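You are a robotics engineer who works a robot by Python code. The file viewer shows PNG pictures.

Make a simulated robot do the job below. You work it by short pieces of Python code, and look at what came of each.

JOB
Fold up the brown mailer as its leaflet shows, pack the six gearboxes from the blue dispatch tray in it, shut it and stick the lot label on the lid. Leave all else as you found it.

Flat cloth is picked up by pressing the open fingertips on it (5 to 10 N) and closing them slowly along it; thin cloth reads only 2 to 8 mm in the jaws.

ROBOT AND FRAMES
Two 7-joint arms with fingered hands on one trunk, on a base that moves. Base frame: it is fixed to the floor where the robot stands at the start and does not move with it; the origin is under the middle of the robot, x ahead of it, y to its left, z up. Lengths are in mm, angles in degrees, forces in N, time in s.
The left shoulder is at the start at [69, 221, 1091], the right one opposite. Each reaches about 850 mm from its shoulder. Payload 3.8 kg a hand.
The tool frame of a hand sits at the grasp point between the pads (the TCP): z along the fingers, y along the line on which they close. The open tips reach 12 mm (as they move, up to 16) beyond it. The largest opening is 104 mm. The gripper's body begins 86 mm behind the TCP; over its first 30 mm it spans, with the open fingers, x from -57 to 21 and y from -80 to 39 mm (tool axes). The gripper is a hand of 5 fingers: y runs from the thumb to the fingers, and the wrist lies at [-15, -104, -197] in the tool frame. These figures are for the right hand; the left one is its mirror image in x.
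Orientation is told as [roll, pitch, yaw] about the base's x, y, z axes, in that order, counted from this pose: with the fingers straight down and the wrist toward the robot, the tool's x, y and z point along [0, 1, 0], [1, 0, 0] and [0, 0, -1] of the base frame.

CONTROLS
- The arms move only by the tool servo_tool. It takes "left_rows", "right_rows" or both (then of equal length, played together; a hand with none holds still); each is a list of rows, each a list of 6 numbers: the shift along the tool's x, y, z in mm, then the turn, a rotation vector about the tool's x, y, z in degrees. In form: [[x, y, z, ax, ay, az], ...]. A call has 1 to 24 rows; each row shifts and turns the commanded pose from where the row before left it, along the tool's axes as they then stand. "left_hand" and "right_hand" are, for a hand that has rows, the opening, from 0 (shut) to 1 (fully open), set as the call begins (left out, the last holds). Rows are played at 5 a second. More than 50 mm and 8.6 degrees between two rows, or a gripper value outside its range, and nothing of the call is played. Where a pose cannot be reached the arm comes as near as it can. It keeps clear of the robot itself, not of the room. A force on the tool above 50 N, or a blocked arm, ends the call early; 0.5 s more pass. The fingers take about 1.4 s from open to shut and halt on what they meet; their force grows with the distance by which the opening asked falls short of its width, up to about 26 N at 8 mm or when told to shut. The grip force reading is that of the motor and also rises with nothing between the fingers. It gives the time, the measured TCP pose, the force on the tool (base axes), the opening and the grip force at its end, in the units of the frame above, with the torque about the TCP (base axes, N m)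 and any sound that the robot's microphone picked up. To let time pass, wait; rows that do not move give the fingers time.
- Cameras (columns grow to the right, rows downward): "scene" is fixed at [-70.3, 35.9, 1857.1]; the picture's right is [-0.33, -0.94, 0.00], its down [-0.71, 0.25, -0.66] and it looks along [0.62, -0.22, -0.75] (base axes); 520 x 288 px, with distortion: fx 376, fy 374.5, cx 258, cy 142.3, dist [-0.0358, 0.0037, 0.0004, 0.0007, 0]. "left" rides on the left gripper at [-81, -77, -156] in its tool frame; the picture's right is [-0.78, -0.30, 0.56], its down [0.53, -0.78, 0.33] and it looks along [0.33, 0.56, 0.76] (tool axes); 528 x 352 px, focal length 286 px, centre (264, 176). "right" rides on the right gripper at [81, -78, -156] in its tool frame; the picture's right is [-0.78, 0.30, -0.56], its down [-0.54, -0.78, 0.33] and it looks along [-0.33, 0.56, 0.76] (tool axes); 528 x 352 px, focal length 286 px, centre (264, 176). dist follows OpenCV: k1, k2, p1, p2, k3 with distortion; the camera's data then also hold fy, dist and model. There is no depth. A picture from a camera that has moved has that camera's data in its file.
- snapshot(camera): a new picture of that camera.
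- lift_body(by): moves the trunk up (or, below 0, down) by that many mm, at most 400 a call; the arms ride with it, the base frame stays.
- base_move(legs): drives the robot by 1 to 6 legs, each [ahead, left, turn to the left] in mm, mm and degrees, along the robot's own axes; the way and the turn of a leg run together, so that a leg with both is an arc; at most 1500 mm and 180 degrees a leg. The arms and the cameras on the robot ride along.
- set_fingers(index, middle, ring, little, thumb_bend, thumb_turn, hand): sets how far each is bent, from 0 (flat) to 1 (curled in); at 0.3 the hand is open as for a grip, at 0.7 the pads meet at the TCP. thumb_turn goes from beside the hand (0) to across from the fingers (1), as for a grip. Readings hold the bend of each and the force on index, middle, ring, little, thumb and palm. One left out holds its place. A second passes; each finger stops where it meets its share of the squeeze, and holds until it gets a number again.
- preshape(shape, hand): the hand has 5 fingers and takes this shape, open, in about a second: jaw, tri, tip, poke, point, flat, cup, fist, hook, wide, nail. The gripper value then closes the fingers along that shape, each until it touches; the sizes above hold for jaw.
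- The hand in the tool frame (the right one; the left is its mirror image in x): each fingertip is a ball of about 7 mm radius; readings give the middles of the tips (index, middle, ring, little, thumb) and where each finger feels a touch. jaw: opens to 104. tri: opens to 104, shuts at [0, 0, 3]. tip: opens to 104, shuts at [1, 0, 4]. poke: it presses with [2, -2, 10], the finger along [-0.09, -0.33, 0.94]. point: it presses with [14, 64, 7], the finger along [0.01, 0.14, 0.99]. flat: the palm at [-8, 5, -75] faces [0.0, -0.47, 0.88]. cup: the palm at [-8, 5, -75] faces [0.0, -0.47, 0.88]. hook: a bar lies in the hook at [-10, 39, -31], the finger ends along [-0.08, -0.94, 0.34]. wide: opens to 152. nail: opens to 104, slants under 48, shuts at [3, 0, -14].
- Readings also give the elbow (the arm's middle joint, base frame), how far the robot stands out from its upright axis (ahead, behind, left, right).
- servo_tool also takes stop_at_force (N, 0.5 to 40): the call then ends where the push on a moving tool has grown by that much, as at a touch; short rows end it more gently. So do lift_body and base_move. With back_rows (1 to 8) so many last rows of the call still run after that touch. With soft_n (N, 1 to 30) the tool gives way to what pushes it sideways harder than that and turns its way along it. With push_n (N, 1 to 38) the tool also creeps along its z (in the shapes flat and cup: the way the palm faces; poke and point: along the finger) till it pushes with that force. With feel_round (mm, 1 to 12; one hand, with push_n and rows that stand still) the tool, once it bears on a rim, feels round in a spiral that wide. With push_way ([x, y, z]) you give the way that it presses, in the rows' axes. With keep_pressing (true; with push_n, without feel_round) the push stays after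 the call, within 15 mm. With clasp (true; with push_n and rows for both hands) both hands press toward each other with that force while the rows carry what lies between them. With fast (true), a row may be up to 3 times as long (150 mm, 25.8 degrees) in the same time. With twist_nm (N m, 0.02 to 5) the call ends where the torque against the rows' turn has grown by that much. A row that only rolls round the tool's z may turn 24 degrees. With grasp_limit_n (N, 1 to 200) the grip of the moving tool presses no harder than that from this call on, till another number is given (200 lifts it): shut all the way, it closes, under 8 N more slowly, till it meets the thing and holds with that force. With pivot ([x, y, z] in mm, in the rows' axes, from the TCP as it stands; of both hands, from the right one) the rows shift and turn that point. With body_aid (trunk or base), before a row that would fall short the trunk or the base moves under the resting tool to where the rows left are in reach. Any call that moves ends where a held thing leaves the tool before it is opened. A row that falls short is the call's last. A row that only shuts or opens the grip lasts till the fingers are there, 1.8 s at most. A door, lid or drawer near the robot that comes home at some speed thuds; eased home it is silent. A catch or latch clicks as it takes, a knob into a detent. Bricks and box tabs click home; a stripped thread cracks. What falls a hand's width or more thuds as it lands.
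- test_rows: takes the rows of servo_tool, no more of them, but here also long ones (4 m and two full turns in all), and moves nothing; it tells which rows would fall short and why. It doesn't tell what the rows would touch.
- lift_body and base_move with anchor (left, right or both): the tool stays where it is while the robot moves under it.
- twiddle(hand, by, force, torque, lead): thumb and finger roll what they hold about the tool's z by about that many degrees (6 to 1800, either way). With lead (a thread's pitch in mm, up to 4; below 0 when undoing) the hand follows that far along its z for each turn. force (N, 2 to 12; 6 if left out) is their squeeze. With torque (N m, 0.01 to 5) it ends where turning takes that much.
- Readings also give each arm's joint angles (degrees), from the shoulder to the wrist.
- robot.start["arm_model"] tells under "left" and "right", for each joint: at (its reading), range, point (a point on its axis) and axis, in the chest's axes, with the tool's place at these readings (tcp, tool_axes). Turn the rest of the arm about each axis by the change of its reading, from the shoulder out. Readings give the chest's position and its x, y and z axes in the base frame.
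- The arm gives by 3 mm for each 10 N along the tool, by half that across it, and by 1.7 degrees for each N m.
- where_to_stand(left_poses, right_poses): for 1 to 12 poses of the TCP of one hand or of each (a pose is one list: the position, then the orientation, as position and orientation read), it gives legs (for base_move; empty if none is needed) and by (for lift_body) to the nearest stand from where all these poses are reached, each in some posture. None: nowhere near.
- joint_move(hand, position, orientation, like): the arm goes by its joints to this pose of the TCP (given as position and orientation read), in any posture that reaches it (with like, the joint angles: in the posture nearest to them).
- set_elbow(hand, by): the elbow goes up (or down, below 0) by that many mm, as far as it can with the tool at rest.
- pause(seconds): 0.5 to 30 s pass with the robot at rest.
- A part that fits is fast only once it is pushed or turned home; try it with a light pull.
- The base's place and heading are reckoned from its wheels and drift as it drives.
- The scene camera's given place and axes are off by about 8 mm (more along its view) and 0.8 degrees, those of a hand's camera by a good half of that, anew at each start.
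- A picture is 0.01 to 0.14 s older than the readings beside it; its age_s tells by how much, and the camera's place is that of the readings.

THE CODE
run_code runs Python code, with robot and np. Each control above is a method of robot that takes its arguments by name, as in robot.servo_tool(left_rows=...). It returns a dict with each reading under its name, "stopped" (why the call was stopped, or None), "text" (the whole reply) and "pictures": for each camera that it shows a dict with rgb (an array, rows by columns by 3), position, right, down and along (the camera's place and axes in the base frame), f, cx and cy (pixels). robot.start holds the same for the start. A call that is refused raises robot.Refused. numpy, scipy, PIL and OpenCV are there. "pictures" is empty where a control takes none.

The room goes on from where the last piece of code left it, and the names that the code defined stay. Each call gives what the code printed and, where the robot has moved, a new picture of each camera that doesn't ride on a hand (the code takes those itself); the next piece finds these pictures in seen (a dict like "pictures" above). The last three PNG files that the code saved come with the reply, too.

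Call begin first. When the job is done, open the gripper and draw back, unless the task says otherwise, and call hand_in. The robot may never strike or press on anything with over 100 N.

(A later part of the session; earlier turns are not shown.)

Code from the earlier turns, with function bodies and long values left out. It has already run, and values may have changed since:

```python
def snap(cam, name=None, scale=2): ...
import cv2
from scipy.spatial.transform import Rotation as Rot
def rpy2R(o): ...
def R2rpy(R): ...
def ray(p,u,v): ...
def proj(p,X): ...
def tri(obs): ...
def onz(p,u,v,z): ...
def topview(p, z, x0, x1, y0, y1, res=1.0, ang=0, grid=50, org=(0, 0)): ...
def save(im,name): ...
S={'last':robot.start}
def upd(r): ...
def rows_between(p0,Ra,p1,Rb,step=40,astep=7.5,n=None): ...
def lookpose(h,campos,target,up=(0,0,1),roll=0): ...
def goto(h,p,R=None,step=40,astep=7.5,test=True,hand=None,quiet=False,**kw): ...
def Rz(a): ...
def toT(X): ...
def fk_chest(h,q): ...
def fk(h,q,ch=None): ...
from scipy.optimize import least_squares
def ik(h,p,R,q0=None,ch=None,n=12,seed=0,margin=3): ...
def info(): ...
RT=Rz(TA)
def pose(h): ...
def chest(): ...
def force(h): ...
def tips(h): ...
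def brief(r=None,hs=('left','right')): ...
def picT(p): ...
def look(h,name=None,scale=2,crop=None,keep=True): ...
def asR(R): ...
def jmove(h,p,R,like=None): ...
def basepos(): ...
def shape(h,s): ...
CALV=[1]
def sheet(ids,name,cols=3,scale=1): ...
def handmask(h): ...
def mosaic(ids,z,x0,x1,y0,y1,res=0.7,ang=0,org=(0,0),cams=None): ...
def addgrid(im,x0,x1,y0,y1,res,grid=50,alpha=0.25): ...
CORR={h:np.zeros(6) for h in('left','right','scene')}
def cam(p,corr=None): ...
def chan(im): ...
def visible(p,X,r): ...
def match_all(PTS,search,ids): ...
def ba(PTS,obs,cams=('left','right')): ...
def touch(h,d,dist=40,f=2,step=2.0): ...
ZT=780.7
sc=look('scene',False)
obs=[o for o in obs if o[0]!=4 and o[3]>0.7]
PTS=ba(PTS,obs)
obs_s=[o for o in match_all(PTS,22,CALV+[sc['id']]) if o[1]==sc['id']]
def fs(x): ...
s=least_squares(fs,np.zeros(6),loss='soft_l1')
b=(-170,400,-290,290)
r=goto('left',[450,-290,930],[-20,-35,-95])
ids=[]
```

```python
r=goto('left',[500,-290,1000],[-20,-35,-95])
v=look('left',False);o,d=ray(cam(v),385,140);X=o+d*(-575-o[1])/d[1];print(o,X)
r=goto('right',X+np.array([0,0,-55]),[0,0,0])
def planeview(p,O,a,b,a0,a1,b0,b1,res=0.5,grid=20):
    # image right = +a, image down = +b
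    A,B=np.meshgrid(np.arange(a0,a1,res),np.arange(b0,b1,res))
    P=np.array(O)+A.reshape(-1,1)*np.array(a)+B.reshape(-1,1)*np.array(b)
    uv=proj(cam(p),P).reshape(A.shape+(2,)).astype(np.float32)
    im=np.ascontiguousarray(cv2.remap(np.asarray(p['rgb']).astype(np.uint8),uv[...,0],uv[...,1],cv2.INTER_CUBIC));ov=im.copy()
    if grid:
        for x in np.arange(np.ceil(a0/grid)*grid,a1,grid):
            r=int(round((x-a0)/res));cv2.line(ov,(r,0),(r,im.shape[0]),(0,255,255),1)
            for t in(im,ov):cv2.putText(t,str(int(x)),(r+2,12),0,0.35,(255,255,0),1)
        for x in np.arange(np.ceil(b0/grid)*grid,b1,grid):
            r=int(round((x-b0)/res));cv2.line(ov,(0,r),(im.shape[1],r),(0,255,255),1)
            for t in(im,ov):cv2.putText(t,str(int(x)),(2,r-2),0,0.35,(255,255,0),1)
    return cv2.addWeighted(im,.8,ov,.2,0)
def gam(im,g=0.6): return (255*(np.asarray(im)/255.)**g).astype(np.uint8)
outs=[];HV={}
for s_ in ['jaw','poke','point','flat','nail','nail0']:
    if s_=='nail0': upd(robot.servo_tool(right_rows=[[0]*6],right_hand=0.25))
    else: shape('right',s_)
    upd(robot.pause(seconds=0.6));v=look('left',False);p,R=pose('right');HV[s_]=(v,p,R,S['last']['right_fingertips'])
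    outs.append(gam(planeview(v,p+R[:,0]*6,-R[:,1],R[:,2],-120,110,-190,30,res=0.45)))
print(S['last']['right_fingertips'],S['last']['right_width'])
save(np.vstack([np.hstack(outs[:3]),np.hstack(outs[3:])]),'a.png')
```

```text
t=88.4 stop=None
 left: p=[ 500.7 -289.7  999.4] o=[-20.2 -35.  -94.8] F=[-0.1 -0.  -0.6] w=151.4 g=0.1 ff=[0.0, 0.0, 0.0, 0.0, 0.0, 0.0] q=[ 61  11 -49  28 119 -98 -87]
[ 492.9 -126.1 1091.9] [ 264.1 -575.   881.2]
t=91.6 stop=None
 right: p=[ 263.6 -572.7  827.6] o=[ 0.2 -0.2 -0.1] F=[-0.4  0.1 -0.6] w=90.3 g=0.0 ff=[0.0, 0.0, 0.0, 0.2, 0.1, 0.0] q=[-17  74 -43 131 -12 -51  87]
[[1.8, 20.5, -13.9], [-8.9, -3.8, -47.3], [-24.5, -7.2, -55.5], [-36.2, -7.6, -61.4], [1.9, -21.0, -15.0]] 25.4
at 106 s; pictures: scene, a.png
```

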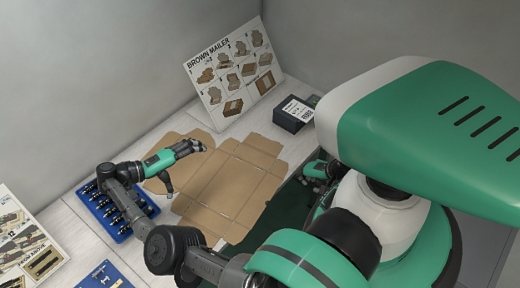

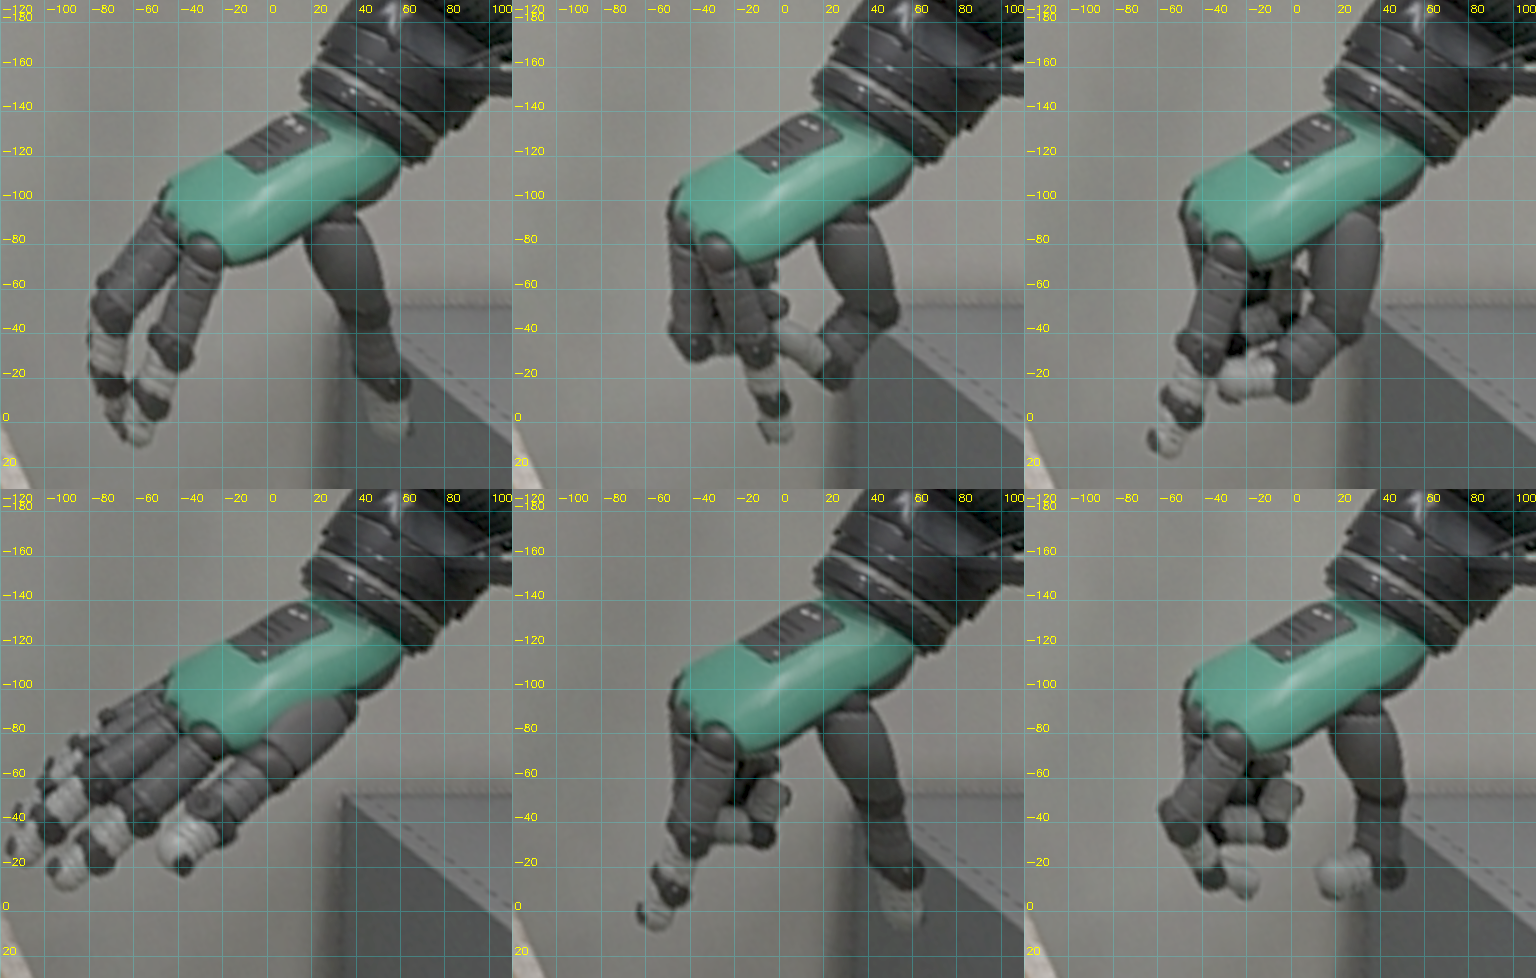

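```python
r=goto('right',[300,-640,930],[0,-10,20])
shape('left','jaw')
B=dict(c=np.array([490.,-437.]),a=9.9)
def Bp(u,v,h=0): 
    return np.r_[B['c'],ZT]+Rz(B['a'])@np.array([u,v,h],float)
def BR(o): return Rz(B['a'])@asR(o)
r=goto('left',Bp(10,45,90),BR([0,0,-90]),hand=0.7)
r=goto('left',Bp(10,45,28),BR([0,0,-90]))
print(tips('left'))
r=touch('left',[0,0,-1],24,f=2,step=1.5);print(tips('left'),r['left_touch'])
v=look('left')
```

```text
t=107.1 stop=None
 right: p=[ 298.3 -642.1  928.5] o=[ -0.1 -10.1  20.3] F=[-0.  -0.4 -0.1] w=25.4 g=0.1 ff=[0.0, 0.0, 0.0, 0.1, 0.0, 0.0] q=[ -7 112 -51 135 -49 -26 132]
t=109.8 stop=None
 left: p=[ 491.2 -391.5  872.5] o=[  0.4  -0.3 -80. ] F=[ 0.1 -0.3 -0.5] w=72.6 g=0.1 ff=[0.0, 0.0, 0.1, 0.1, 0.0, 0.0] q=[ 54  15 -74  66  79 -50 -41]
t=110.8 stop=None
 left: p=[ 489.9 -390.1  807.7] o=[ -0.2   0.2 -80.1] F=[-0.7 -0.3  0.7] w=72.6 g=0.1 ff=[0.0, 0.0, 0.1, 0.0, 0.0, 0.0] q=[ 50   9 -73  53  82 -46 -52]
[[ 491.9 -434.8  803.2]
 [ 508.1 -431.7  803.1]
 [ 524.  -428.4  807.4]
 [ 540.  -428.   820.5]
 [ 482.1 -346.1  804.6]]
t=113.4 stop=stopped in row 10 (left hand): the force on the tool changed by as much as was asked; the commanded pose now lies on the row's line, as far along as the tool got
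 left: p=[ 492.1 -391.   795.1] o=[ -0.1   0.1 -80.1] F=[-0.1  0.2  0.8] w=72.5 g=0.1 ff=[0.1, 1.1, 0.1, 0.0, 0.0, 0.1] q=[ 49   6 -72  48  83 -45 -56]
[[ 494.1 -435.8  790.6]
 [ 510.4 -432.6  790.6]
 [ 526.2 -429.4  794.9]
 [ 542.2 -428.9  808. ]
 [ 484.3 -347.   791.9]] [None, [8.2, 44.4, 12.9], None, None, None]
view 34 left
at 113 s; pictures: scene, left.png
```

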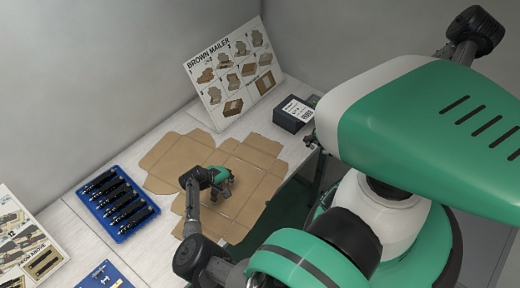

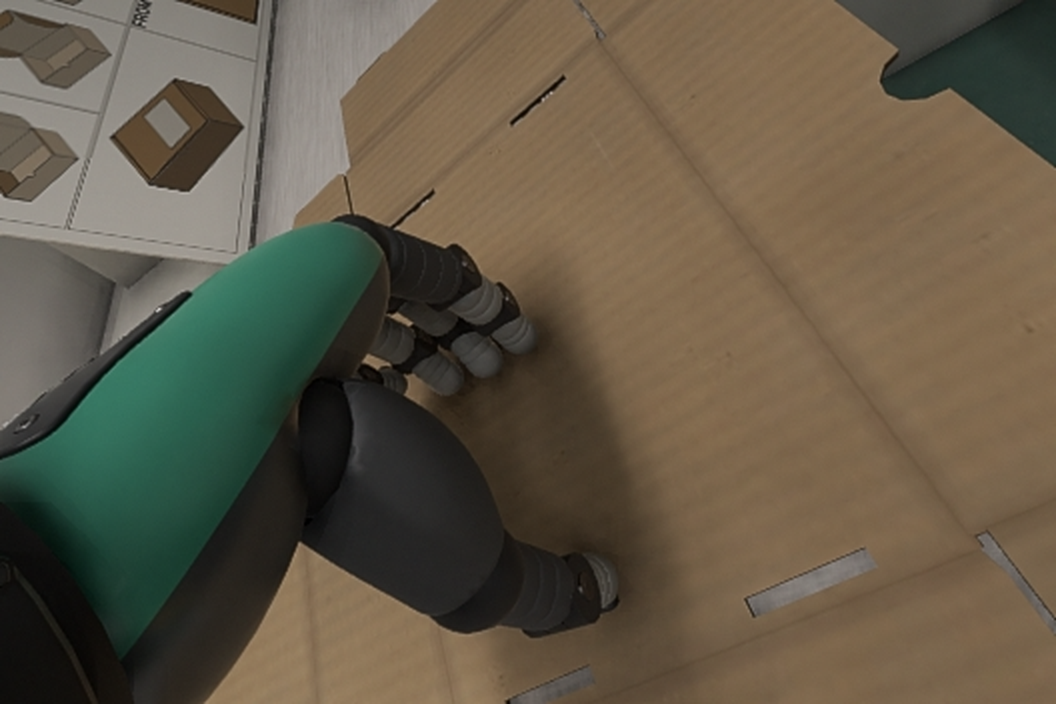

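```python
def press(h,f=6,n=4,keep=False,**kw):
    r=upd(robot.servo_tool(**{h+'_rows':[[0]*6]*n},push_n=f,**({'keep_pressing':True} if keep else {}),**kw));brief(r,(h,));return r
r=goto('left',pose('left')[0],BR([0,0.8,-90]),test=False)
r=press('left',6)
p0,Ra=pose('left')
p1=np.array([450,-360,p0[2]]);rows=rows_between(p0,Ra,p1,Rz(-9.9)@Ra,n=14)
for q in rows:q[2]=0.
r=upd(robot.servo_tool(left_rows=rows,push_n=6));brief(r,('left',))
v=look('left')
```

```text
t=114.0 stop=None
 left: p=[ 492.2 -390.6  795.5] o=[  0.2   0.7 -80. ] F=[-0.4 -0.6  1.8] w=72.6 g=0.1 ff=[0.1, 1.5, 0.0, 0.1, 0.1, 0.1] q=[ 50   6 -73  48  82 -46 -55]
t=115.2 stop=None
 left: p=[ 492.5 -391.4  795.2] o=[  0.1   0.3 -80. ] F=[0.7 0.2 6.1] w=72.2 g=0.1 ff=[0.0, 5.5, 0.0, 0.1, 0.1, 0.1] q=[ 50   6 -72  48  82 -45 -56]
t=118.5 stop=None
 left: p=[ 452.5 -360.2  795.8] o=[  0.    0.  -89.7] F=[ 2.  -1.7  6.5] w=72.3 g=0.0 ff=[0.1, 6.1, 0.1, 0.1, 0.1, 0.0] q=[ 46  16 -72  61  84 -50 -62]
view 35 left
at 119 s; pictures: scene, left.png
```

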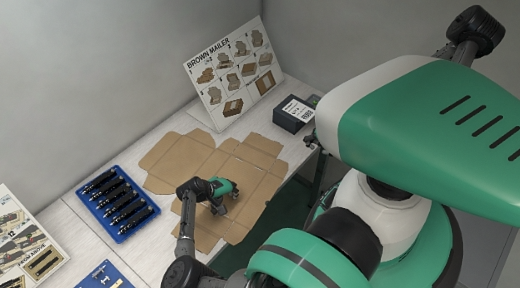

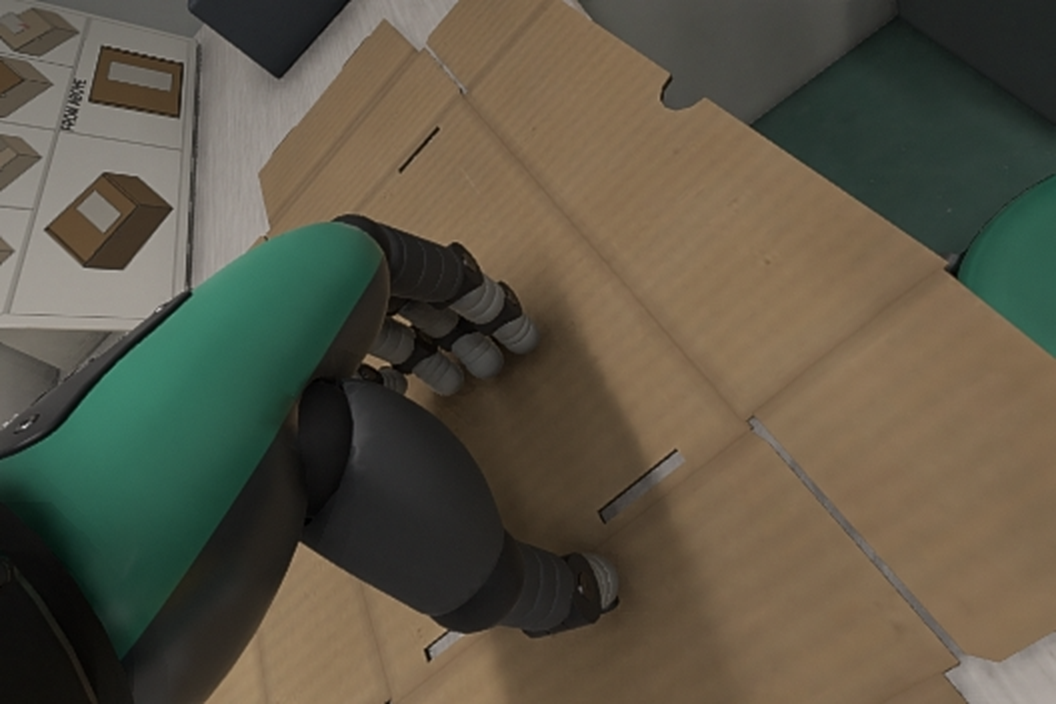

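```python
r=goto('left',pose('left')[0]+[0,0,60],quiet=True)
q=ik('right',[420,-680,1000],[0,-10,40],q0=np.array([15,60,-25,110,80,-50,-10.]),n=1);print(q)
r=jmove('right',[420,-680,1000],[0,-10,40],q[0][1])
r=goto('left',Bp(10,10,130),BR([0,0,-90]))
r=upd(robot.lift_body(by=-50));brief()
shape('left','wide')
r=goto('left',Bp(10,10,15),BR([0,0,-90]));print(tips('left'))
```

```text
[(32.58164880299944, array([-18.3,  53.9,  20.1, 111.4,  84.8, -60.3, -38.8]), array([  -2.4, -792. , 1140.7]))]
t=122.9 stop=None
 right: p=[ 418.8 -680.4  999.5] o=[-0.1 -9.9 40. ] F=[-0.1 -0.3 -0.2] w=25.4 g=0.1 ff=[0.0, 0.0, 0.1, 0.0, 0.0, 0.0] q=[-18  54  20 112  84 -61 -39]
t=124.1 stop=None
 left: p=[ 495.8 -426.7  909.4] o=[  0.3   0.2 -80.1] F=[-0.6  0.3 -0.4] w=72.2 g=0.0 ff=[0.0, 0.0, 0.1, 0.1, 0.0, 0.0] q=[ 57  10 -72  66  76 -54 -36]
t=125.4 stop=None
 left: p=[ 499.9 -425.1  861.8] o=[  0.1   0.1 -80. ] F=[-0.   0.1  0.4] w=72.2 g=0.1 ff=[0.0, 0.0, 0.0, 0.1, 0.0, 0.0] q=[ 48   6 -54  68  61 -64 -39]
 right: p=[ 420.3 -679.6  950.3] o=[-0.1 -9.9 40. ] F=[-0.7 -0.3 -0.4] w=25.4 g=0.1 ff=[0.0, 0.0, 0.0, 0.1, 0.1, 0.1] q=[-16  48  23 113  81 -66 -40]
t=127.2 stop=None
 left: p=[ 495. -425.  798.] o=[ -0.1   0.3 -80.2] F=[0.2 0.5 0.3] w=151.9 g=0.1 ff=[0.0, 0.0, 0.0, 0.1, 0.1, 0.0] q=[ 45   3 -55  58  61 -58 -47]
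[[ 502.8 -507.2  811.3]
 [ 519.7 -505.   810.8]
 [ 536.6 -502.2  815.1]
 [ 553.  -492.6  833.3]
 [ 480.3 -341.7  813.6]]
at 127 s; pictures: scene
```

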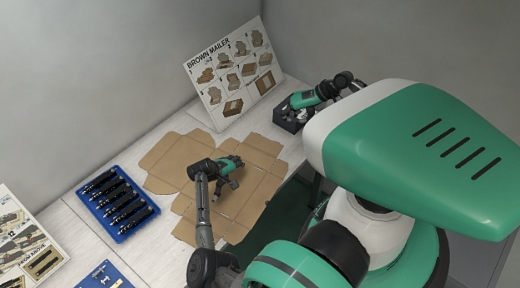

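```python
def rel(h,rows,**kw):
    r=upd(robot.servo_tool(**{h+'_rows':[[float(x) for x in q] for q in rows]},**kw));return r
r=rel('left',[[0,0,8,-1.0,0,0]]);print(tips('left'))
r=touch('left',[0,0,-1],24,f=2,step=1.5);print(tips('left'),r['left_touch'],r['left_fingertips'])
r=press('left',7);print(r['left_touch'],r['left_torque'])
```

```text
[[ 503.5 -507.3  805.9]
 [ 520.4 -505.1  805.5]
 [ 537.2 -502.1  809.9]
 [ 552.9 -493.2  828.2]
 [ 480.5 -341.9  804.8]]
t=130.7 stop=stopped in row 11 (left hand): the force on the tool changed by as much as was asked; the commanded pose now lies on the row's line, as far along as the tool got
 left: p=[ 496.6 -425.1  775.5] o=[  0.2  -0.8 -80. ] F=[0.1 0.5 1.1] w=152.0 g=0.1 ff=[0.0, 0.3, 0.0, 0.0, 1.3, 0.0] q=[ 44   1 -54  53  62 -54 -52]
[[ 504.6 -506.9  790.3]
 [ 521.5 -504.7  790. ]
 [ 538.3 -501.7  794.4]
 [ 554.4 -493.7  813.1]
 [ 481.2 -342.2  789.1]] [None, [6.9, 86.8, -5.9], None, None, [-0.2, -83.6, -8.4]] [[-6.3, 82.2, -13.7], [10.7, 82.9, -13.3], [27.8, 83.0, -17.6], [45.1, 78.1, -36.4], [-0.7, -84.1, -14.8]]
t=131.7 stop=None
 left: p=[ 496.7 -424.8  774.8] o=[  0.3  -0.9 -80.2] F=[-0.1  0.6  6.4] w=151.8 g=0.0 ff=[0.0, 2.4, 0.0, 0.0, 2.5, 0.0] q=[ 44   1 -54  53  63 -54 -52]
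[None, [8.9, 87.8, -7.5], None, None, [0.1, -83.7, -9.5]] [0.0, -0.05, 0.01]
at 132 s; pictures: scene
```

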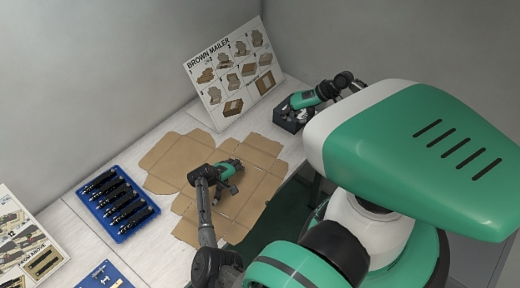

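```python
v0=look('left',False)
r=rel('left',[[-3,-1.5,0,0,0,0]]*5,push_n=7);brief(r,('left',));print(r['left_touch'])
v=look('left',False);sheet([v0['id'],v['id']],'a.png',2,1.4)
```

```text
t=133.2 stop=None
 left: p=[ 481.9 -422.   774.9] o=[  0.3  -1.  -80.2] F=[ 3.9 -0.8  8.1] w=151.8 g=0.1 ff=[0.0, 3.5, 0.0, 0.1, 4.2, 0.0] q=[ 41   4 -55  59  61 -55 -49]
[None, [8.0, 89.0, -6.6], None, None, [-0.3, -84.5, -10.3]]
at 133 s; pictures: scene, a.png
```

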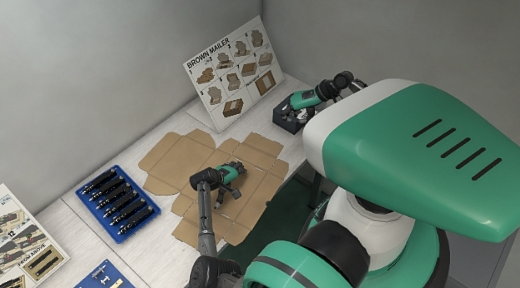

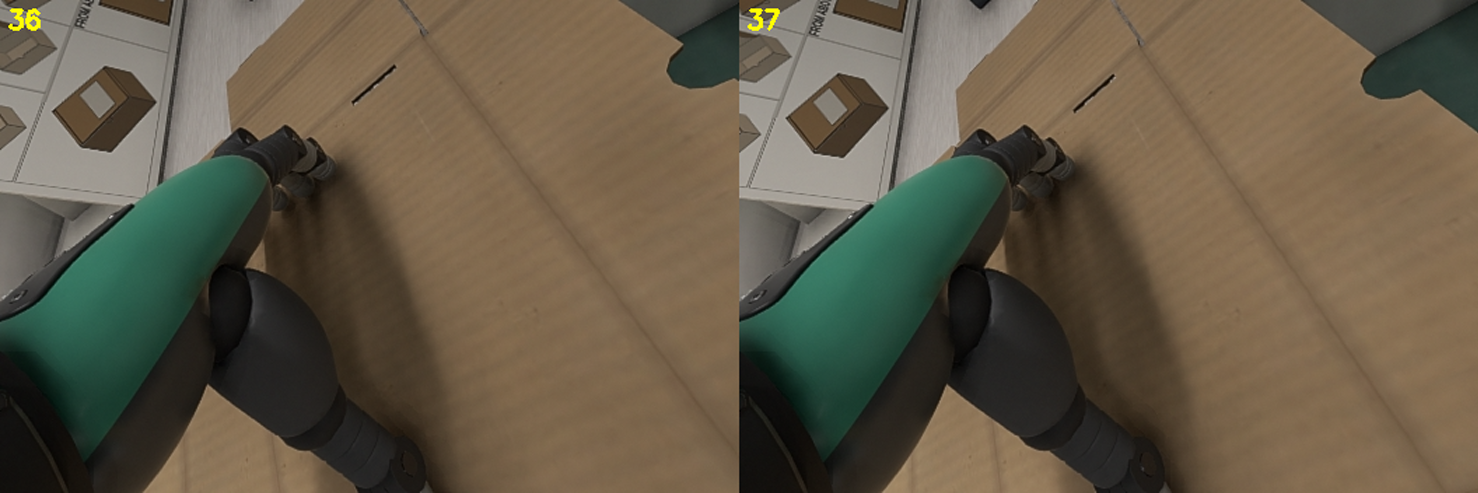

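```python
def Hm(p,ax,deg):
    M=np.eye(4);R=Rot.from_rotvec(np.array(ax,float)*np.radians(deg)).as_matrix();M[:3,:3]=R;M[:3,3]=np.array(p,float)-R@np.array(p,float);return M
ANG=dict(F=0,Bk=0,lid=0,tuck=0,dL=0,dR=0,eFL=0,eFR=0,eBL=0,eBR=0,sL=0,sR=0,pL=0,pR=0,iL=0,iR=0)
def panels(A=None):
    A={**ANG,**(A or {})};P={};T={}
    hz=0.8
    T['base']=np.eye(4);P['base']=[(-76.5,-115),(76.5,-115),(76.5,115),(-76.5,115)]
    T['F']=Hm([-76.5,0,hz],[0,1,0],A['F']);P['F']=[(-76.5,-112.5),(-141,-112.5),(-141,-10),(-134,-7),(-131,0),(-134,7),(-141,10),(-141,112.5),(-76.5,112.5)]
    T['Bk']=Hm([76.5,0,hz],[0,-1,0],A['Bk']);P['Bk']=[(76.5,-112.5),(141.5,-112.5),(141.5,112.5),(76.5,112.5)]
    T['lid']=T['Bk']@Hm([141.5,0,hz],[0,-1,0],A['lid']);P['lid']=[(141.5,-104),(291,-104),(291,104),(141.5,104)]
    T['tuck']=T['lid']@Hm([291,0,hz],[0,-1,0],A['tuck']);P['tuck']=[(291,-99),(330,-99),(344,-93),(350,-79),(350,79),(344,93),(330,99),(291,99)]
    for s,n in((1,'L'),(-1,'R')):
        T['d'+n]=T['lid']@Hm([0,104*s,hz],[s,0,0],A['d'+n]);P['d'+n]=[(143,104*s),(150,120*s),(165,137*s),(207,160*s),(265,160*s),(284,104*s)]
        T['eF'+n]=T['F']@Hm([0,112.5*s,hz],[s,0,0],A['eF'+n]);P['eF'+n]=[(-80,112.5*s),(-80,185*s),(-123,185*s),(-136,160*s),(-139,112.5*s)]
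        T['eB'+n]=T['Bk']@Hm([0,112.5*s,hz],[s,0,0],A['eB'+n]);P['eB'+n]=[(80,112.5*s),(80,185*s),(123,185*s),(136,160*s),(139,112.5*s)]
        T['s'+n]=Hm([0,115*s,hz],[s,0,0],A['s'+n]);P['s'+n]=[(-78,115*s),(-78,180*s),(78,180*s),(78,115*s)]
        T['p'+n]=T['s'+n]@Hm([0,180*s,hz],[s,0,0],A['p'+n]);P['p'+n]=[(-74,180*s),(-74,186*s),(74,186*s),(74,180*s)]
        T['i'+n]=T['p'+n]@Hm([0,186*s,hz],[s,0,0],A['i'+n]);P['i'+n]=[(-73.5,186*s),(-70.5,248*s),(-56,248*s),(-54,251*s),(-28,251*s),(-26,248*s),(26,248*s),(28,251*s),(54,251*s),(56,248*s),(70.5,248*s),(73.5,186*s)]
        for k,(a,b) in enumerate(((25,57),(-57,-25))):
            T[f'slot{n}{k}']=np.eye(4);P[f'slot{n}{k}']=[(a,107*s),(a,111.5*s),(b,111.5*s),(b,107*s)]
    return {k:(np.c_[np.array(P[k],float),np.full(len(P[k]),hz),np.ones(len(P[k]))]@T[k].T)[:,:3] for k in P},T
def B2T(X,b=None):
    b=b or B;return np.r_[b['c'],ZT]+np.array(X,float)@Rz(b['a']).T
def T2B(X,b=None):
    b=b or B;return (np.array(X,float)-np.r_[b['c'],ZT])@Rz(b['a'])
def overlay(v,A=None,scale=2,only=None,crop=None,pts=None,g=1.0):
    p=cam(v);im=cv2.resize(gam(v['rgb'],g),None,fx=scale,fy=scale,interpolation=cv2.INTER_CUBIC);ov=im.copy()
    for k,X in panels(A)[0].items():
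        if only and not any(k.startswith(o) for o in only):continue
        X=B2T(X)
        for a,b in zip(X,np.roll(X,-1,0)):
            L=np.linspace(a,b,8);L=L[(L-p['position'])@p['along']>25]
            if len(L)>1: cv2.polylines(ov,[np.round(((proj(p,L)+.5)*scale-.5)*4).astype(np.int32)],False,(0,255,255) if k[0] not in 'ed' else (255,0,255),1,cv2.LINE_AA,2)
    if pts is not None:
        for q in proj(p,pts):cv2.circle(ov,tuple(np.round((q+.5)*scale-.5).astype(int)),3,(255,0,0),-1)
    im=cv2.addWeighted(im,.35,ov,.65,0)
    if crop:im=im[int(crop[1]*scale):int(crop[3]*scale),int(crop[0]*scale):int(crop[2]*scale)]
    return im
B['a']=9.9
r=goto('left',pose('left')[0]+[0,0,60],quiet=True)
r=goto('left',Bp(-40,170,170),BR([0,0,-55]))
v=look('left',False);save(overlay(v),'a.png');s=look('scene',False);save(overlay(s,scale=5,crop=(120,100,330,270)),'b.png')
```

```text
t=135.6 stop=None
 left: p=[ 421.1 -276.7  951.8] o=[  0.2  -0.6 -45. ] F=[0.4 0.3 0. ] w=151.7 g=0.1 ff=[0.0, 0.1, 0.1, 0.0, 0.0, 0.0] q=[ 29  36 -40 122  42 -76   9]
at 136 s; pictures: scene, a.png, b.png
```

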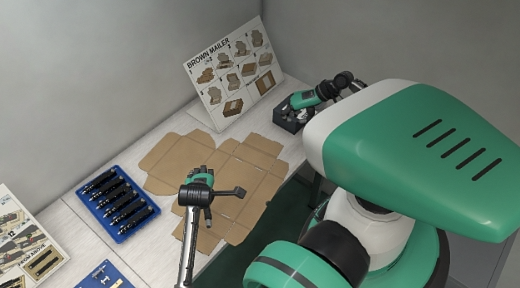

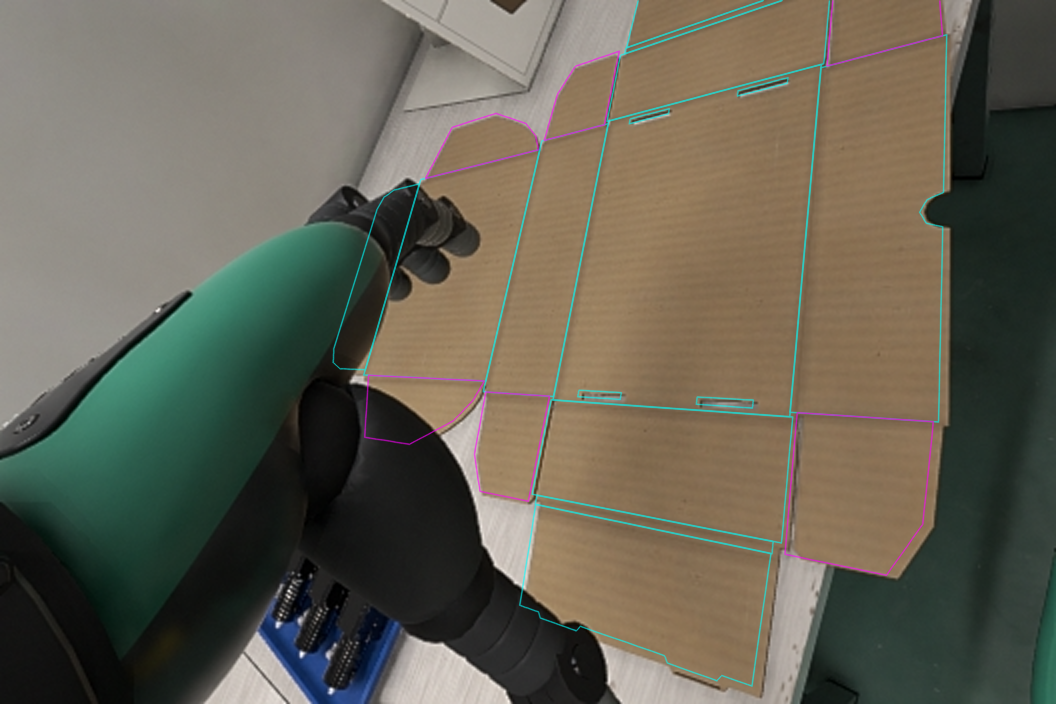

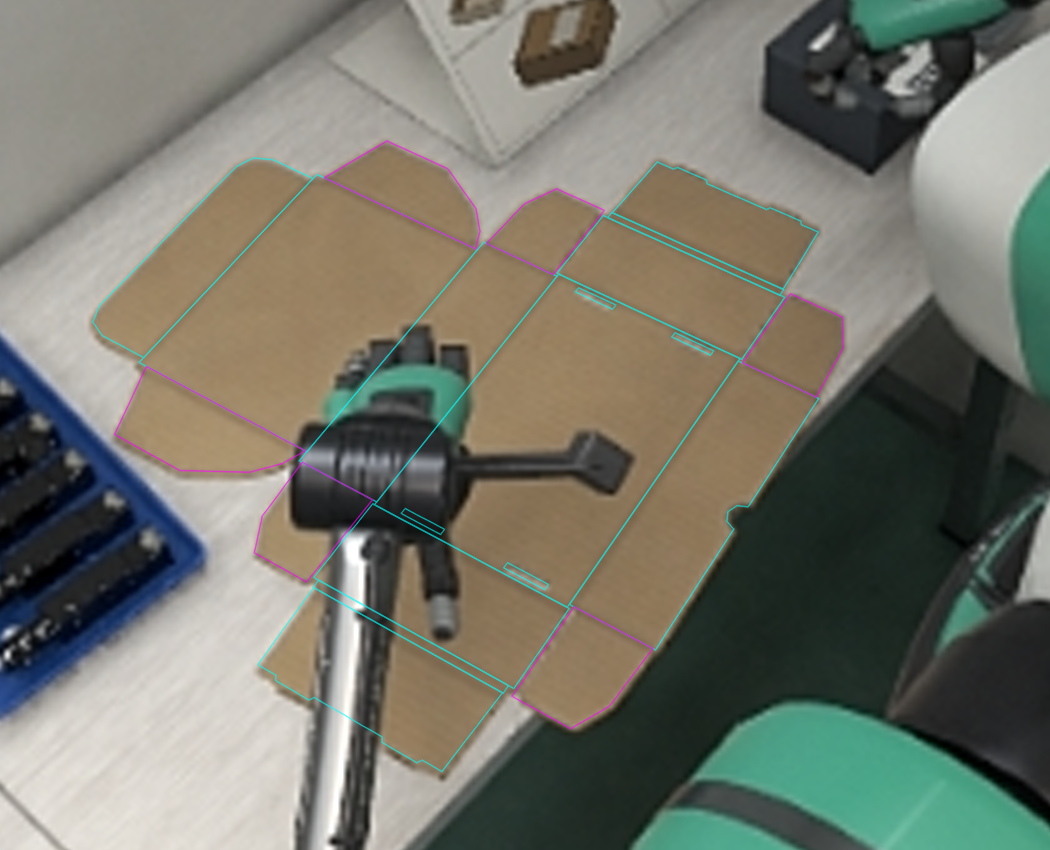

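```python
CMD={'left':None,'right':None}
def cmd(h):
    return CMD[h] if CMD[h] is not None else pose(h)
def mkrows(h,wps,step=40,astep=7.5):
    p0,Ra=cmd(h);rows=[]
    for p,R in wps:
        R=asR(R);p=np.array(p,float);rows+=rows_between(p0,Ra,p,R,step,astep);p0,Ra=p,R
    return rows
def apply_rows(p,R,rows):
    for q in rows:
        p=p+R@np.array(q[:3]);R=R@Rot.from_rotvec(np.radians(q[3:])).as_matrix()
    return p,R
def check(h,wps,frm=None):
    p0,Ra=cmd(h);rows=[]
    if len(wps)>24: wps=[wps[int(round(i))] for i in np.linspace(0,len(wps)-1,24)]
    for p,R in wps:
        R=asR(R);p=np.array(p,float);rows+=rows_between(p0,Ra,p,R,n=1);p0,Ra=p,R
    t=robot.test_rows(**{h+'_rows':rows})['text']
    return ('would fall short' not in t),t
def sounds(r):
    return [l for l in r['text'].split('\n') if any(w in l.lower() for w in('sound','click','thud','crack','heard'))]
def play(h,wps,step=40,astep=7.5,hand=None,test=True,quiet=False,chunk=24,**kw):
    if test:
        ok,t=check(h,wps)
        if not ok: print('NOT MOVED',t);raise RuntimeError('short')
    rows=mkrows(h,wps,step,astep)
    for i in range(0,len(rows),chunk):
        a={h+'_rows':rows[i:i+chunk]}
        if hand is not None and i==0:a[h+'_hand']=float(hand)
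        c=cmd(h)
        r=upd(robot.servo_tool(**a,**kw))
        if sounds(r):print('SOUND',sounds(r))
        if r['stopped'] or 'push_n' in kw or 'soft_n' in kw: CMD[h]=None
        else: CMD[h]=apply_rows(*c,rows[i:i+chunk])
        if not quiet and (chunk<24): print('  ',i,pose(h)[0],'F',force(h),r[h+'_finger forces'])
        if r['stopped']:break
    if not quiet or r['stopped']: brief(r,(h,))
    return r
def goto(h,p,R=None,**kw):
    return play(h,[(p,cmd(h)[1] if R is None else R)],**kw)
def shift(h,d,**kw):
    return goto(h,cmd(h)[0]+np.array(d,float),**kw)
def rel(h,rows,**kw):
    c=cmd(h);rows=[[float(x) for x in q] for q in rows]
    r=upd(robot.servo_tool(**{h+'_rows':rows},**kw))
    if sounds(r):print('SOUND',sounds(r))
    CMD[h]=None if (r['stopped'] or 'push_n' in kw or 'soft_n' in kw) else apply_rows(*c,rows);return r
def grip(h,w,n=1,**kw):
    r=rel(h,[[0]*6]*n,**{h+'_hand':float(w)},**kw);return r
def touch(h,d,dist=40,f=2,step=2.0,quiet=False):
    d=np.array(d,float);d/=np.linalg.norm(d);n=int(np.ceil(dist/step));R=cmd(h)[1]
    for i in range(0,n,24):
        r=rel(h,[list(R.T@d*step)+[0,0,0]]*min(24,n-i),stop_at_force=f)
        if r['stopped']:break
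    if not quiet:brief(r,(h,))
    return r
def press(h,f=6,n=4,keep=False,**kw):
    r=rel(h,[[0]*6]*n,push_n=f,**({'keep_pressing':True} if keep else {}),**kw);brief(r,(h,));return r
def jmove(h,p,R,like=None):
    a=dict(hand=h,position=[float(x) for x in RT@np.array(p,float)],orientation=[float(x) for x in R2rpy(RT@asR(R))])
    if like is not None:a['like']=[float(x) for x in like]
    r=upd(robot.joint_move(**a));CMD[h]=None if r['stopped'] else (np.array(p,float),asR(R));brief(r,(h,));return r
def lift(by,**kw):
    r=upd(robot.lift_body(by=by,**kw));r=upd(robot.pause(seconds=0.5));CMD['left']=CMD['right']=None;brief();return r
def wait(t=0.6): return upd(robot.pause(seconds=t))
def mir(h,x): x=np.array(x,float).copy();x[...,0]*=(1 if h=='right' else -1);return x
TIP={'point':[13.8,62.7,0.1],'poke':[2.5,0.5,2.8]}
def at(h,X,R,tip='point'):
    R=asR(R);t=mir(h,TIP[tip]) if isinstance(tip,str) else np.array(tip,float);return (np.array(X,float)-R@t,R)
shape('left','point');wait();print(S['last']['left_fingertips'])
def arcF(th,r=52,off=8):
    t=np.radians(th);return (-76.5-r*np.cos(t)-off*np.sin(t), 0.8+r*np.sin(t)-off*np.cos(t))
wpF=[at('left',Bp(-175,85,60),BR([0,-35,-30])),at('left',Bp(-170,85,-16),BR([0,-40,-30])),at('left',Bp(-131,85,-16),BR([0,-40,-30]))]
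for th in range(0,131,10):
    u,h_=arcF(th);wpF.append(at('left',Bp(u,85,h_),BR([0,-40+15*th/130,-30])))
print(check('left',wpF))
for w in wpF[1],wpF[-1]:print(w[0],ik('left',*w,q0=np.array(S['last']['left_joint angles']),n=1))
```

```text
[[-14.0, 62.9, 0.0], [9.3, -6.6, -56.2], [24.8, -10.9, -62.0], [36.5, -9.9, -66.9], [-17.7, 31.0, -26.5]]
(False, "left hand would fall short: row 1, 2, 3, 4, 5, 6, 7, 8 (row 1: the arm would meet the robot's body; short by 36.0 mm and 6.0 degrees; another posture of the arm reaches the last pose; with body_aid the robot looks for a place from which the rows are in reach)\nleft fingertips at the last pose, as now bent (base frame): [[554.0, -83.0, 826.0], [464.0, -78.0, 848.0], [456.0, -63.0, 851.0], [451.0, -52.0, 856.0], [515.0, -95.0, 837.0]]")
[ 267.5 -353.   724.5] [(43.57226332995387, array([ -19.3,   20.6,  -53.8,   91.7, -110.5,  -39.1,  117.5]), array([-61.1, -27.4, 984.7]))]
[ 378.3 -329.2  800.1] [(32.17509029000145, array([ -5.9,  24.9, -47.6, 111.8, -36.3, -38.8,  54.6]), array([  6.5,  -4.1, 978.7]))]
at 138 s; pictures: scene
```

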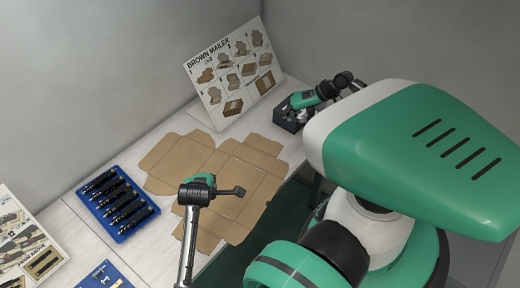

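```python
shape('left','nail')
for w in (0.46,0.35,0.2):
    r=grip('left',w,3);print(w,r['left_width'],r['left_fingertips'],r['left_bend'])
r=grip('left',0.46,3)
r=upd(robot.set_fingers(index=1.0,hand='left'));wait();print(S['last']['left_fingertips'],S['last']['left_bend'],S['last']['left_shape'])
shape('right','wide')
pL,RL=pose('left');print(pL)
v=look('left')
```

```text
0.46 48.0 [[-0.9, 31.0, -14.1], [9.0, -3.6, -47.0], [25.5, -6.7, -54.5], [35.8, -8.1, -61.1], [-1.1, -31.5, -13.7]] [0.6, 0.93, 0.95, 0.96, 0.39, 1.0]
0.35 36.0 [[-1.8, 25.2, -13.4], [9.0, -3.6, -47.0], [25.5, -6.7, -54.5], [35.8, -8.1, -61.1], [-2.1, -25.8, -15.5]] [0.67, 0.93, 0.95, 0.96, 0.46, 1.0]
0.2 19.6 [[-3.2, 17.9, -14.0], [9.0, -3.6, -47.0], [25.5, -6.7, -54.5], [35.8, -8.1, -61.1], [-3.2, -18.1, -15.5]] [0.72, 0.93, 0.95, 0.96, 0.5, 1.0]
[[-5.1, -9.9, -45.7], [9.0, -3.6, -47.0], [25.5, -6.7, -54.5], [36.0, -8.0, -61.5], [-1.4, -32.3, -14.1]] [0.92, 0.93, 0.95, 0.96, 0.38, 1.0] fingers
[ 421.4 -278.1  952.7]
view 40 left
at 148 s; pictures: scene, left.png
```

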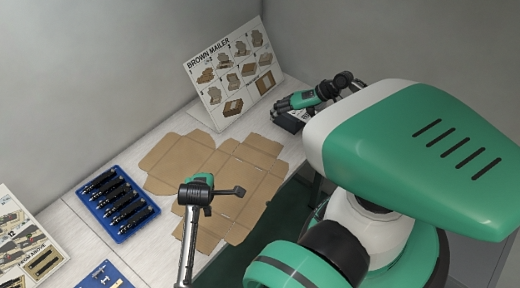

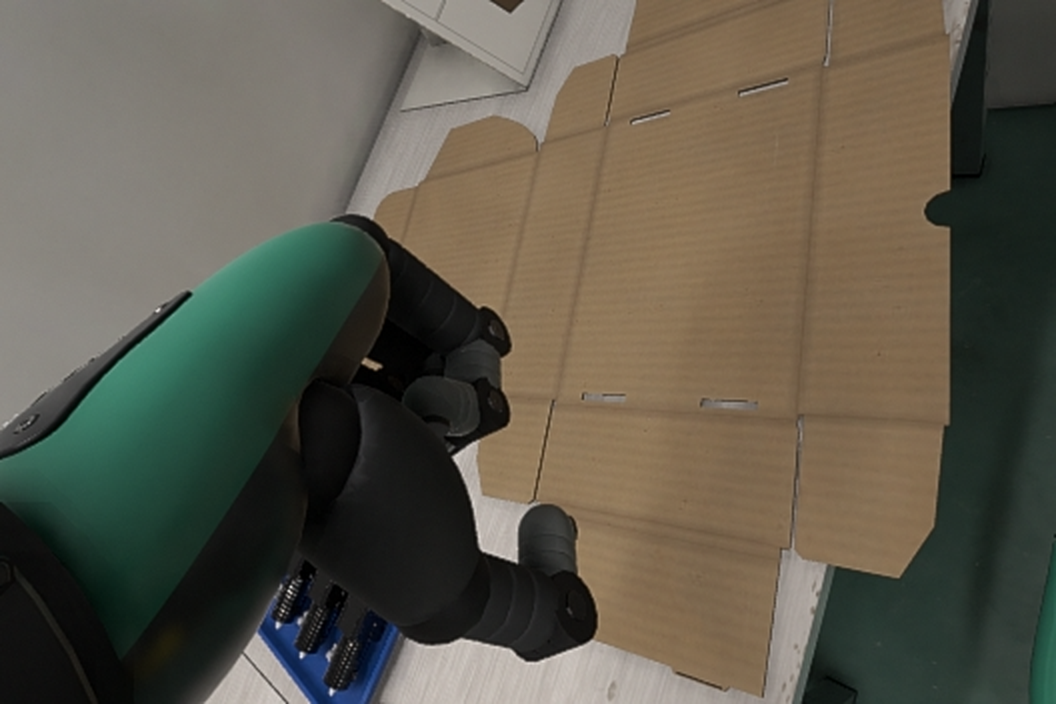

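```python
TIP['thumb']=[1.4,-32,-14]
r=goto('left',Bp(-120,190,150),BR([0,-10,-30]),quiet=True)
r=goto('right',Bp(5,-20,100),BR([0,-1,85]))
r=goto('right',Bp(5,-20,8),BR([0,-1,85]));print(tips('right'))
r=touch('right',[0,0,-1],24,f=2,step=1.5)
r=press('right',9,keep=True)
wpF=[at('left',Bp(-165,85,60),BR([0,-20,-12]),'thumb'),at('left',Bp(-165,85,-12),BR([0,-20,-12]),'thumb'),at('left',Bp(-131,85,-12),BR([0,-20,-12]),'thumb')]
for th in range(0,131,10):
    u,h_=arcF(th,r=54);wpF.append(at('left',Bp(u,85,h_),BR([0,-20,-12]),'thumb'))
print(check('left',wpF))
```

```text
t=150.9 stop=None
 right: p=[ 498.1 -456.   879.6] o=[-0.1 -0.8 95.2] F=[-0.   0.5 -0.1] w=151.6 g=0.0 ff=[0.0, 0.0, 0.1, 0.0, 0.0, 0.0] q=[ 39  28 -33  78  76 -86 -72]
t=152.2 stop=None
 right: p=[ 498.9 -455.6  787. ] o=[-0.2 -0.9 95.1] F=[-0.4 -0.6 -0.1] w=151.6 g=0.0 ff=[0.0, 0.0, 0.1, 0.1, 0.0, 0.0] q=[ 37  22 -35  63  74 -77 -83]
[[ 486.3 -374.   802.4]
 [ 503.2 -372.1  800.9]
 [ 518.3 -369.8  805.3]
 [ 537.7 -374.3  826.6]
 [ 505.6 -539.   800.4]]
t=154.9 stop=stopped in row 11 (right hand): the force on the tool changed by as much as was asked; the commanded pose now lies on the row's line, as far along as the tool got
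 right: p=[ 498.1 -454.3  775.5] o=[-0.2 -0.8 94.9] F=[-0.1  0.2  2.4] w=151.7 g=0.0 ff=[0.0, 0.3, 0.1, 0.0, 1.5, 0.0] q=[ 37  22 -36  61  73 -76 -85]
t=156.3 stop=None
 right: p=[ 498.3 -454.2  773.3] o=[-0.4 -0.9 94.9] F=[-1.6 -1.7  8.8] w=151.8 g=0.0 ff=[0.0, 4.2, 0.0, 0.1, 3.8, 0.1] q=[ 37  21 -36  60  73 -76 -85]
(True, 'every row is in reach\nleft fingertips at the last pose, as now bent (base frame): [[566.0, -78.0, 878.0], [563.0, -63.0, 868.0], [550.0, -52.0, 874.0], [542.0, -44.0, 879.0], [554.0, -80.0, 827.0]]')
at 156 s; pictures: scene
```

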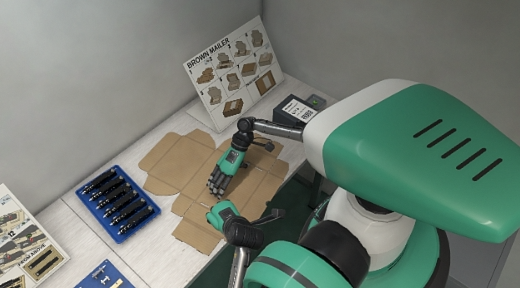

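```python
r=play('left',wpF[:1])
r=play('left',wpF[1:3],step=10,stop_at_force=5)
print(T2B(tips('left')))
v=look('left',False);w=look('right',False);save(np.hstack([overlay(v,scale=1.5),overlay(w,scale=1.5)]),'a.png')
```

```text
t=157.6 stop=None
 left: p=[ 347.4 -380.3  838.7] o=[ -0.2 -19.8  -2.1] F=[-0.3 -0.1 -0.1] w=36.3 g=0.1 ff=[0.0, 0.0, 0.0, 0.0, 0.0, 0.0] q=[  0  13 -61 112 -46 -71  64]
t=162.3 stop=None
 left: p=[ 380.8 -375.9  766.3] o=[ -0.3 -19.7  -2.1] F=[-2.3 -0.5 -1.2] w=36.9 g=1.1 ff=[0.0, 0.0, 0.0, 0.1, 1.9, 0.0] q=[  3  11 -59  97 -47 -61  73]
[[-121.6   79.4   38.6]
 [-113.9   92.    28.6]
 [-115.8  109.3   34.5]
 [-117.1  120.4   40.6]
 [-131.7   85.   -12. ]]
at 162 s; pictures: scene, a.png
```

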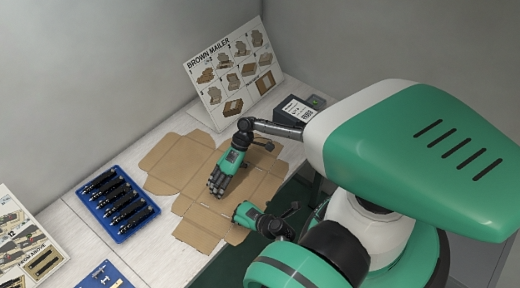

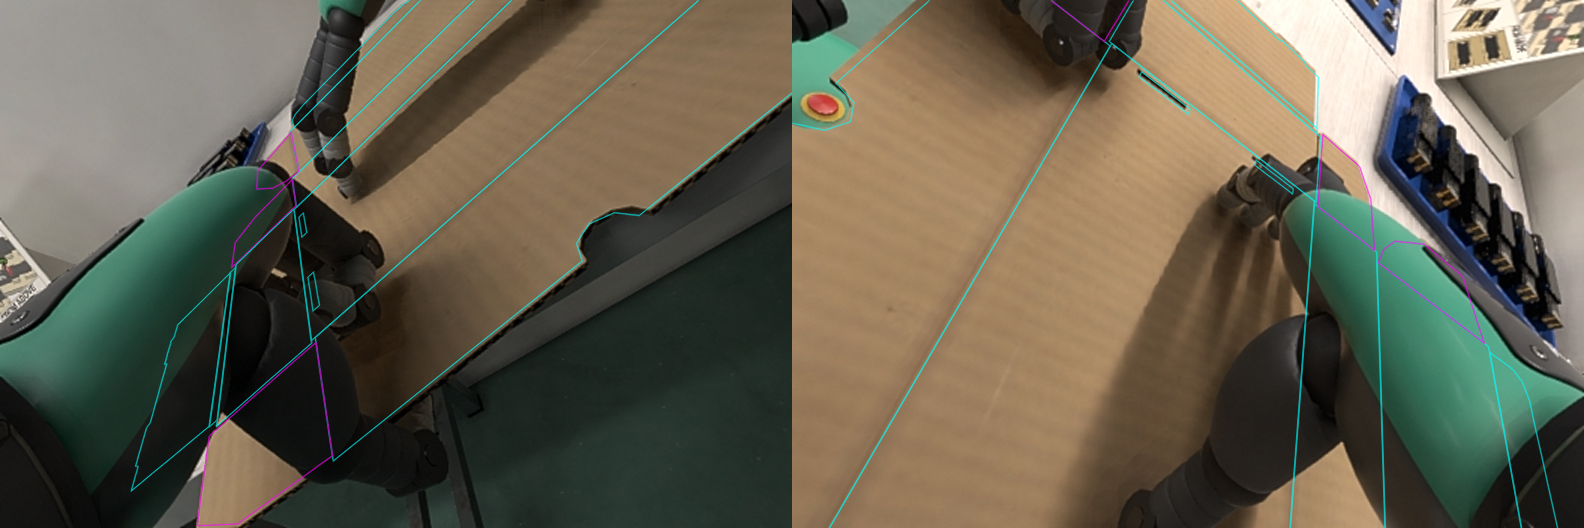

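```python
def wF(th,r=None,off=8):
    u,h_=arcF(th,r=r or (57 if th<40 else 55),off=off);return at('left',Bp(u,85,h_),BR([0,-20,-12]),'thumb')
r=play('left',[wF(t) for t in range(0,91,10)],chunk=2,stop_at_force=8)
v=look('left',False);w=look('right',False);save(np.hstack([overlay(v,dict(F=90),scale=1.5),overlay(w,dict(F=90),scale=1.5)]),'a.png');brief()
```

```text
0 [ 378.5 -374.9  779.3] F [ 0.6  0.1 -3. ] [0.1, 0.0, 0.0, 0.0, 2.9, 0.0]
   2 [ 380.6 -372.4  798.9] F [ 0.   0.2 -4.4] [0.0, 0.0, 0.0, 0.0, 4.2, 0.1]
   4 [ 391.3 -369.2  814. ] F [-4.2  1.3 -4.2] [0.0, 0.1, 0.1, 0.1, 5.1, 0.1]
   6 [ 405.9 -366.9  827.5] F [-5.9  3.  -3.7] [0.0, 0.1, 0.0, 0.0, 6.0, 0.0]
   8 [ 426.5 -363.   834. ] F [-5.5  3.5 -2.5] [0.0, 0.1, 0.0, 0.0, 6.1, 0.1]
t=168.8 stop=None
 left: p=[ 426.5 -363.   834. ] o=[ -0.3 -19.7  -2.1] F=[-5.5  3.5 -2.5] w=38.4 g=3.0 ff=[0.0, 0.1, 0.0, 0.0, 6.1, 0.1] q=[  8  12 -55 105 -36 -66  61]
t=168.8 stop=None
 left: p=[ 426.5 -363.   834. ] o=[ -0.3 -19.7  -2.1] F=[-5.5  3.5 -2.5] w=38.4 g=3.0 ff=[0.0, 0.1, 0.0, 0.0, 6.1, 0.1] q=[  8  12 -55 105 -36 -66  61]
 right: p=[ 501.6 -453.9  783.6] o=[-0.6 -1.  95. ] F=[ 4.7 -0.9  7.6] w=152.2 g=0.1 ff=[0.2, 3.4, 0.0, 0.0, 4.2, 0.0] q=[ 38  22 -35  61  74 -77 -84]
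at 169 s; pictures: scene, a.png
```

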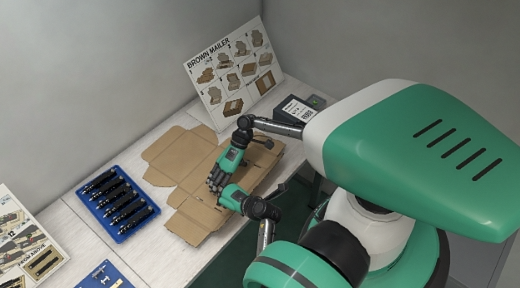

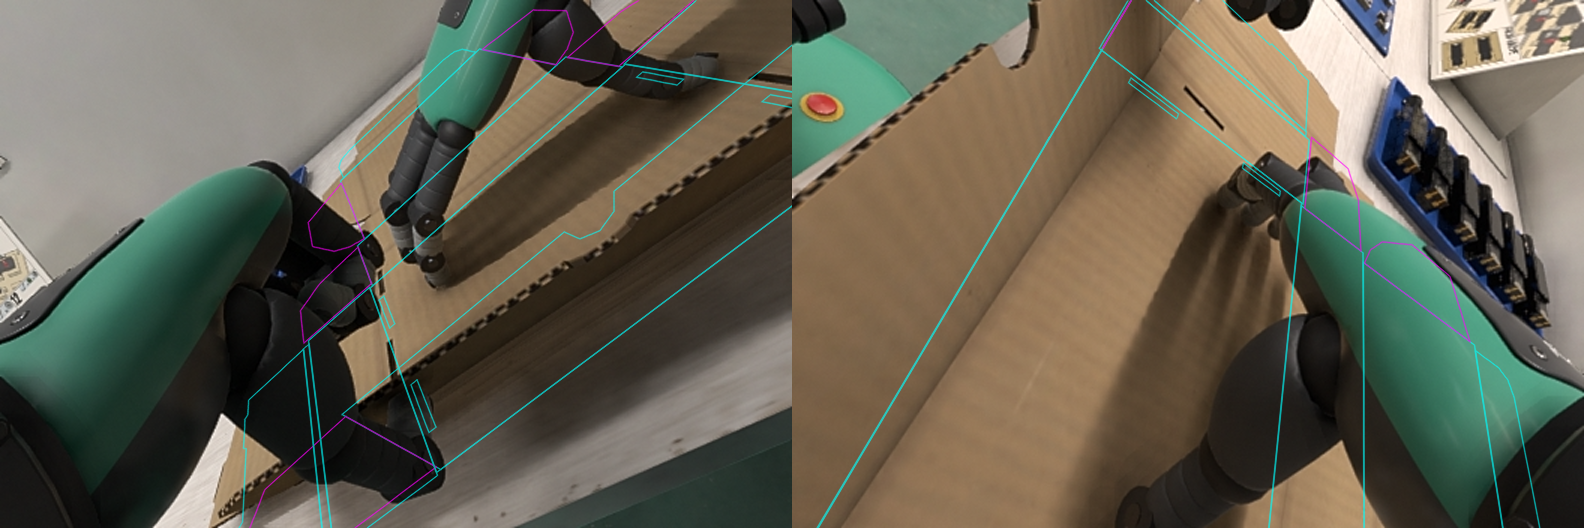

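```python
s=look('scene',False);save(overlay(s,dict(F=90),scale=5,crop=(100,90,340,270)),'b.png')
def raw(v,scale=2,crop=None,g=1.0):
    im=cv2.resize(gam(v['rgb'],g),None,fx=scale,fy=scale,interpolation=cv2.INTER_CUBIC)
    if crop:im=im[int(crop[1]*scale):int(crop[3]*scale),int(crop[0]*scale):int(crop[2]*scale)]
    return im
save(np.hstack([raw(v,1.5,g=.7),raw(w,1.5,g=.8)]),'a.png')
```

```text
at 169 s; pictures: b.png, a.png
```

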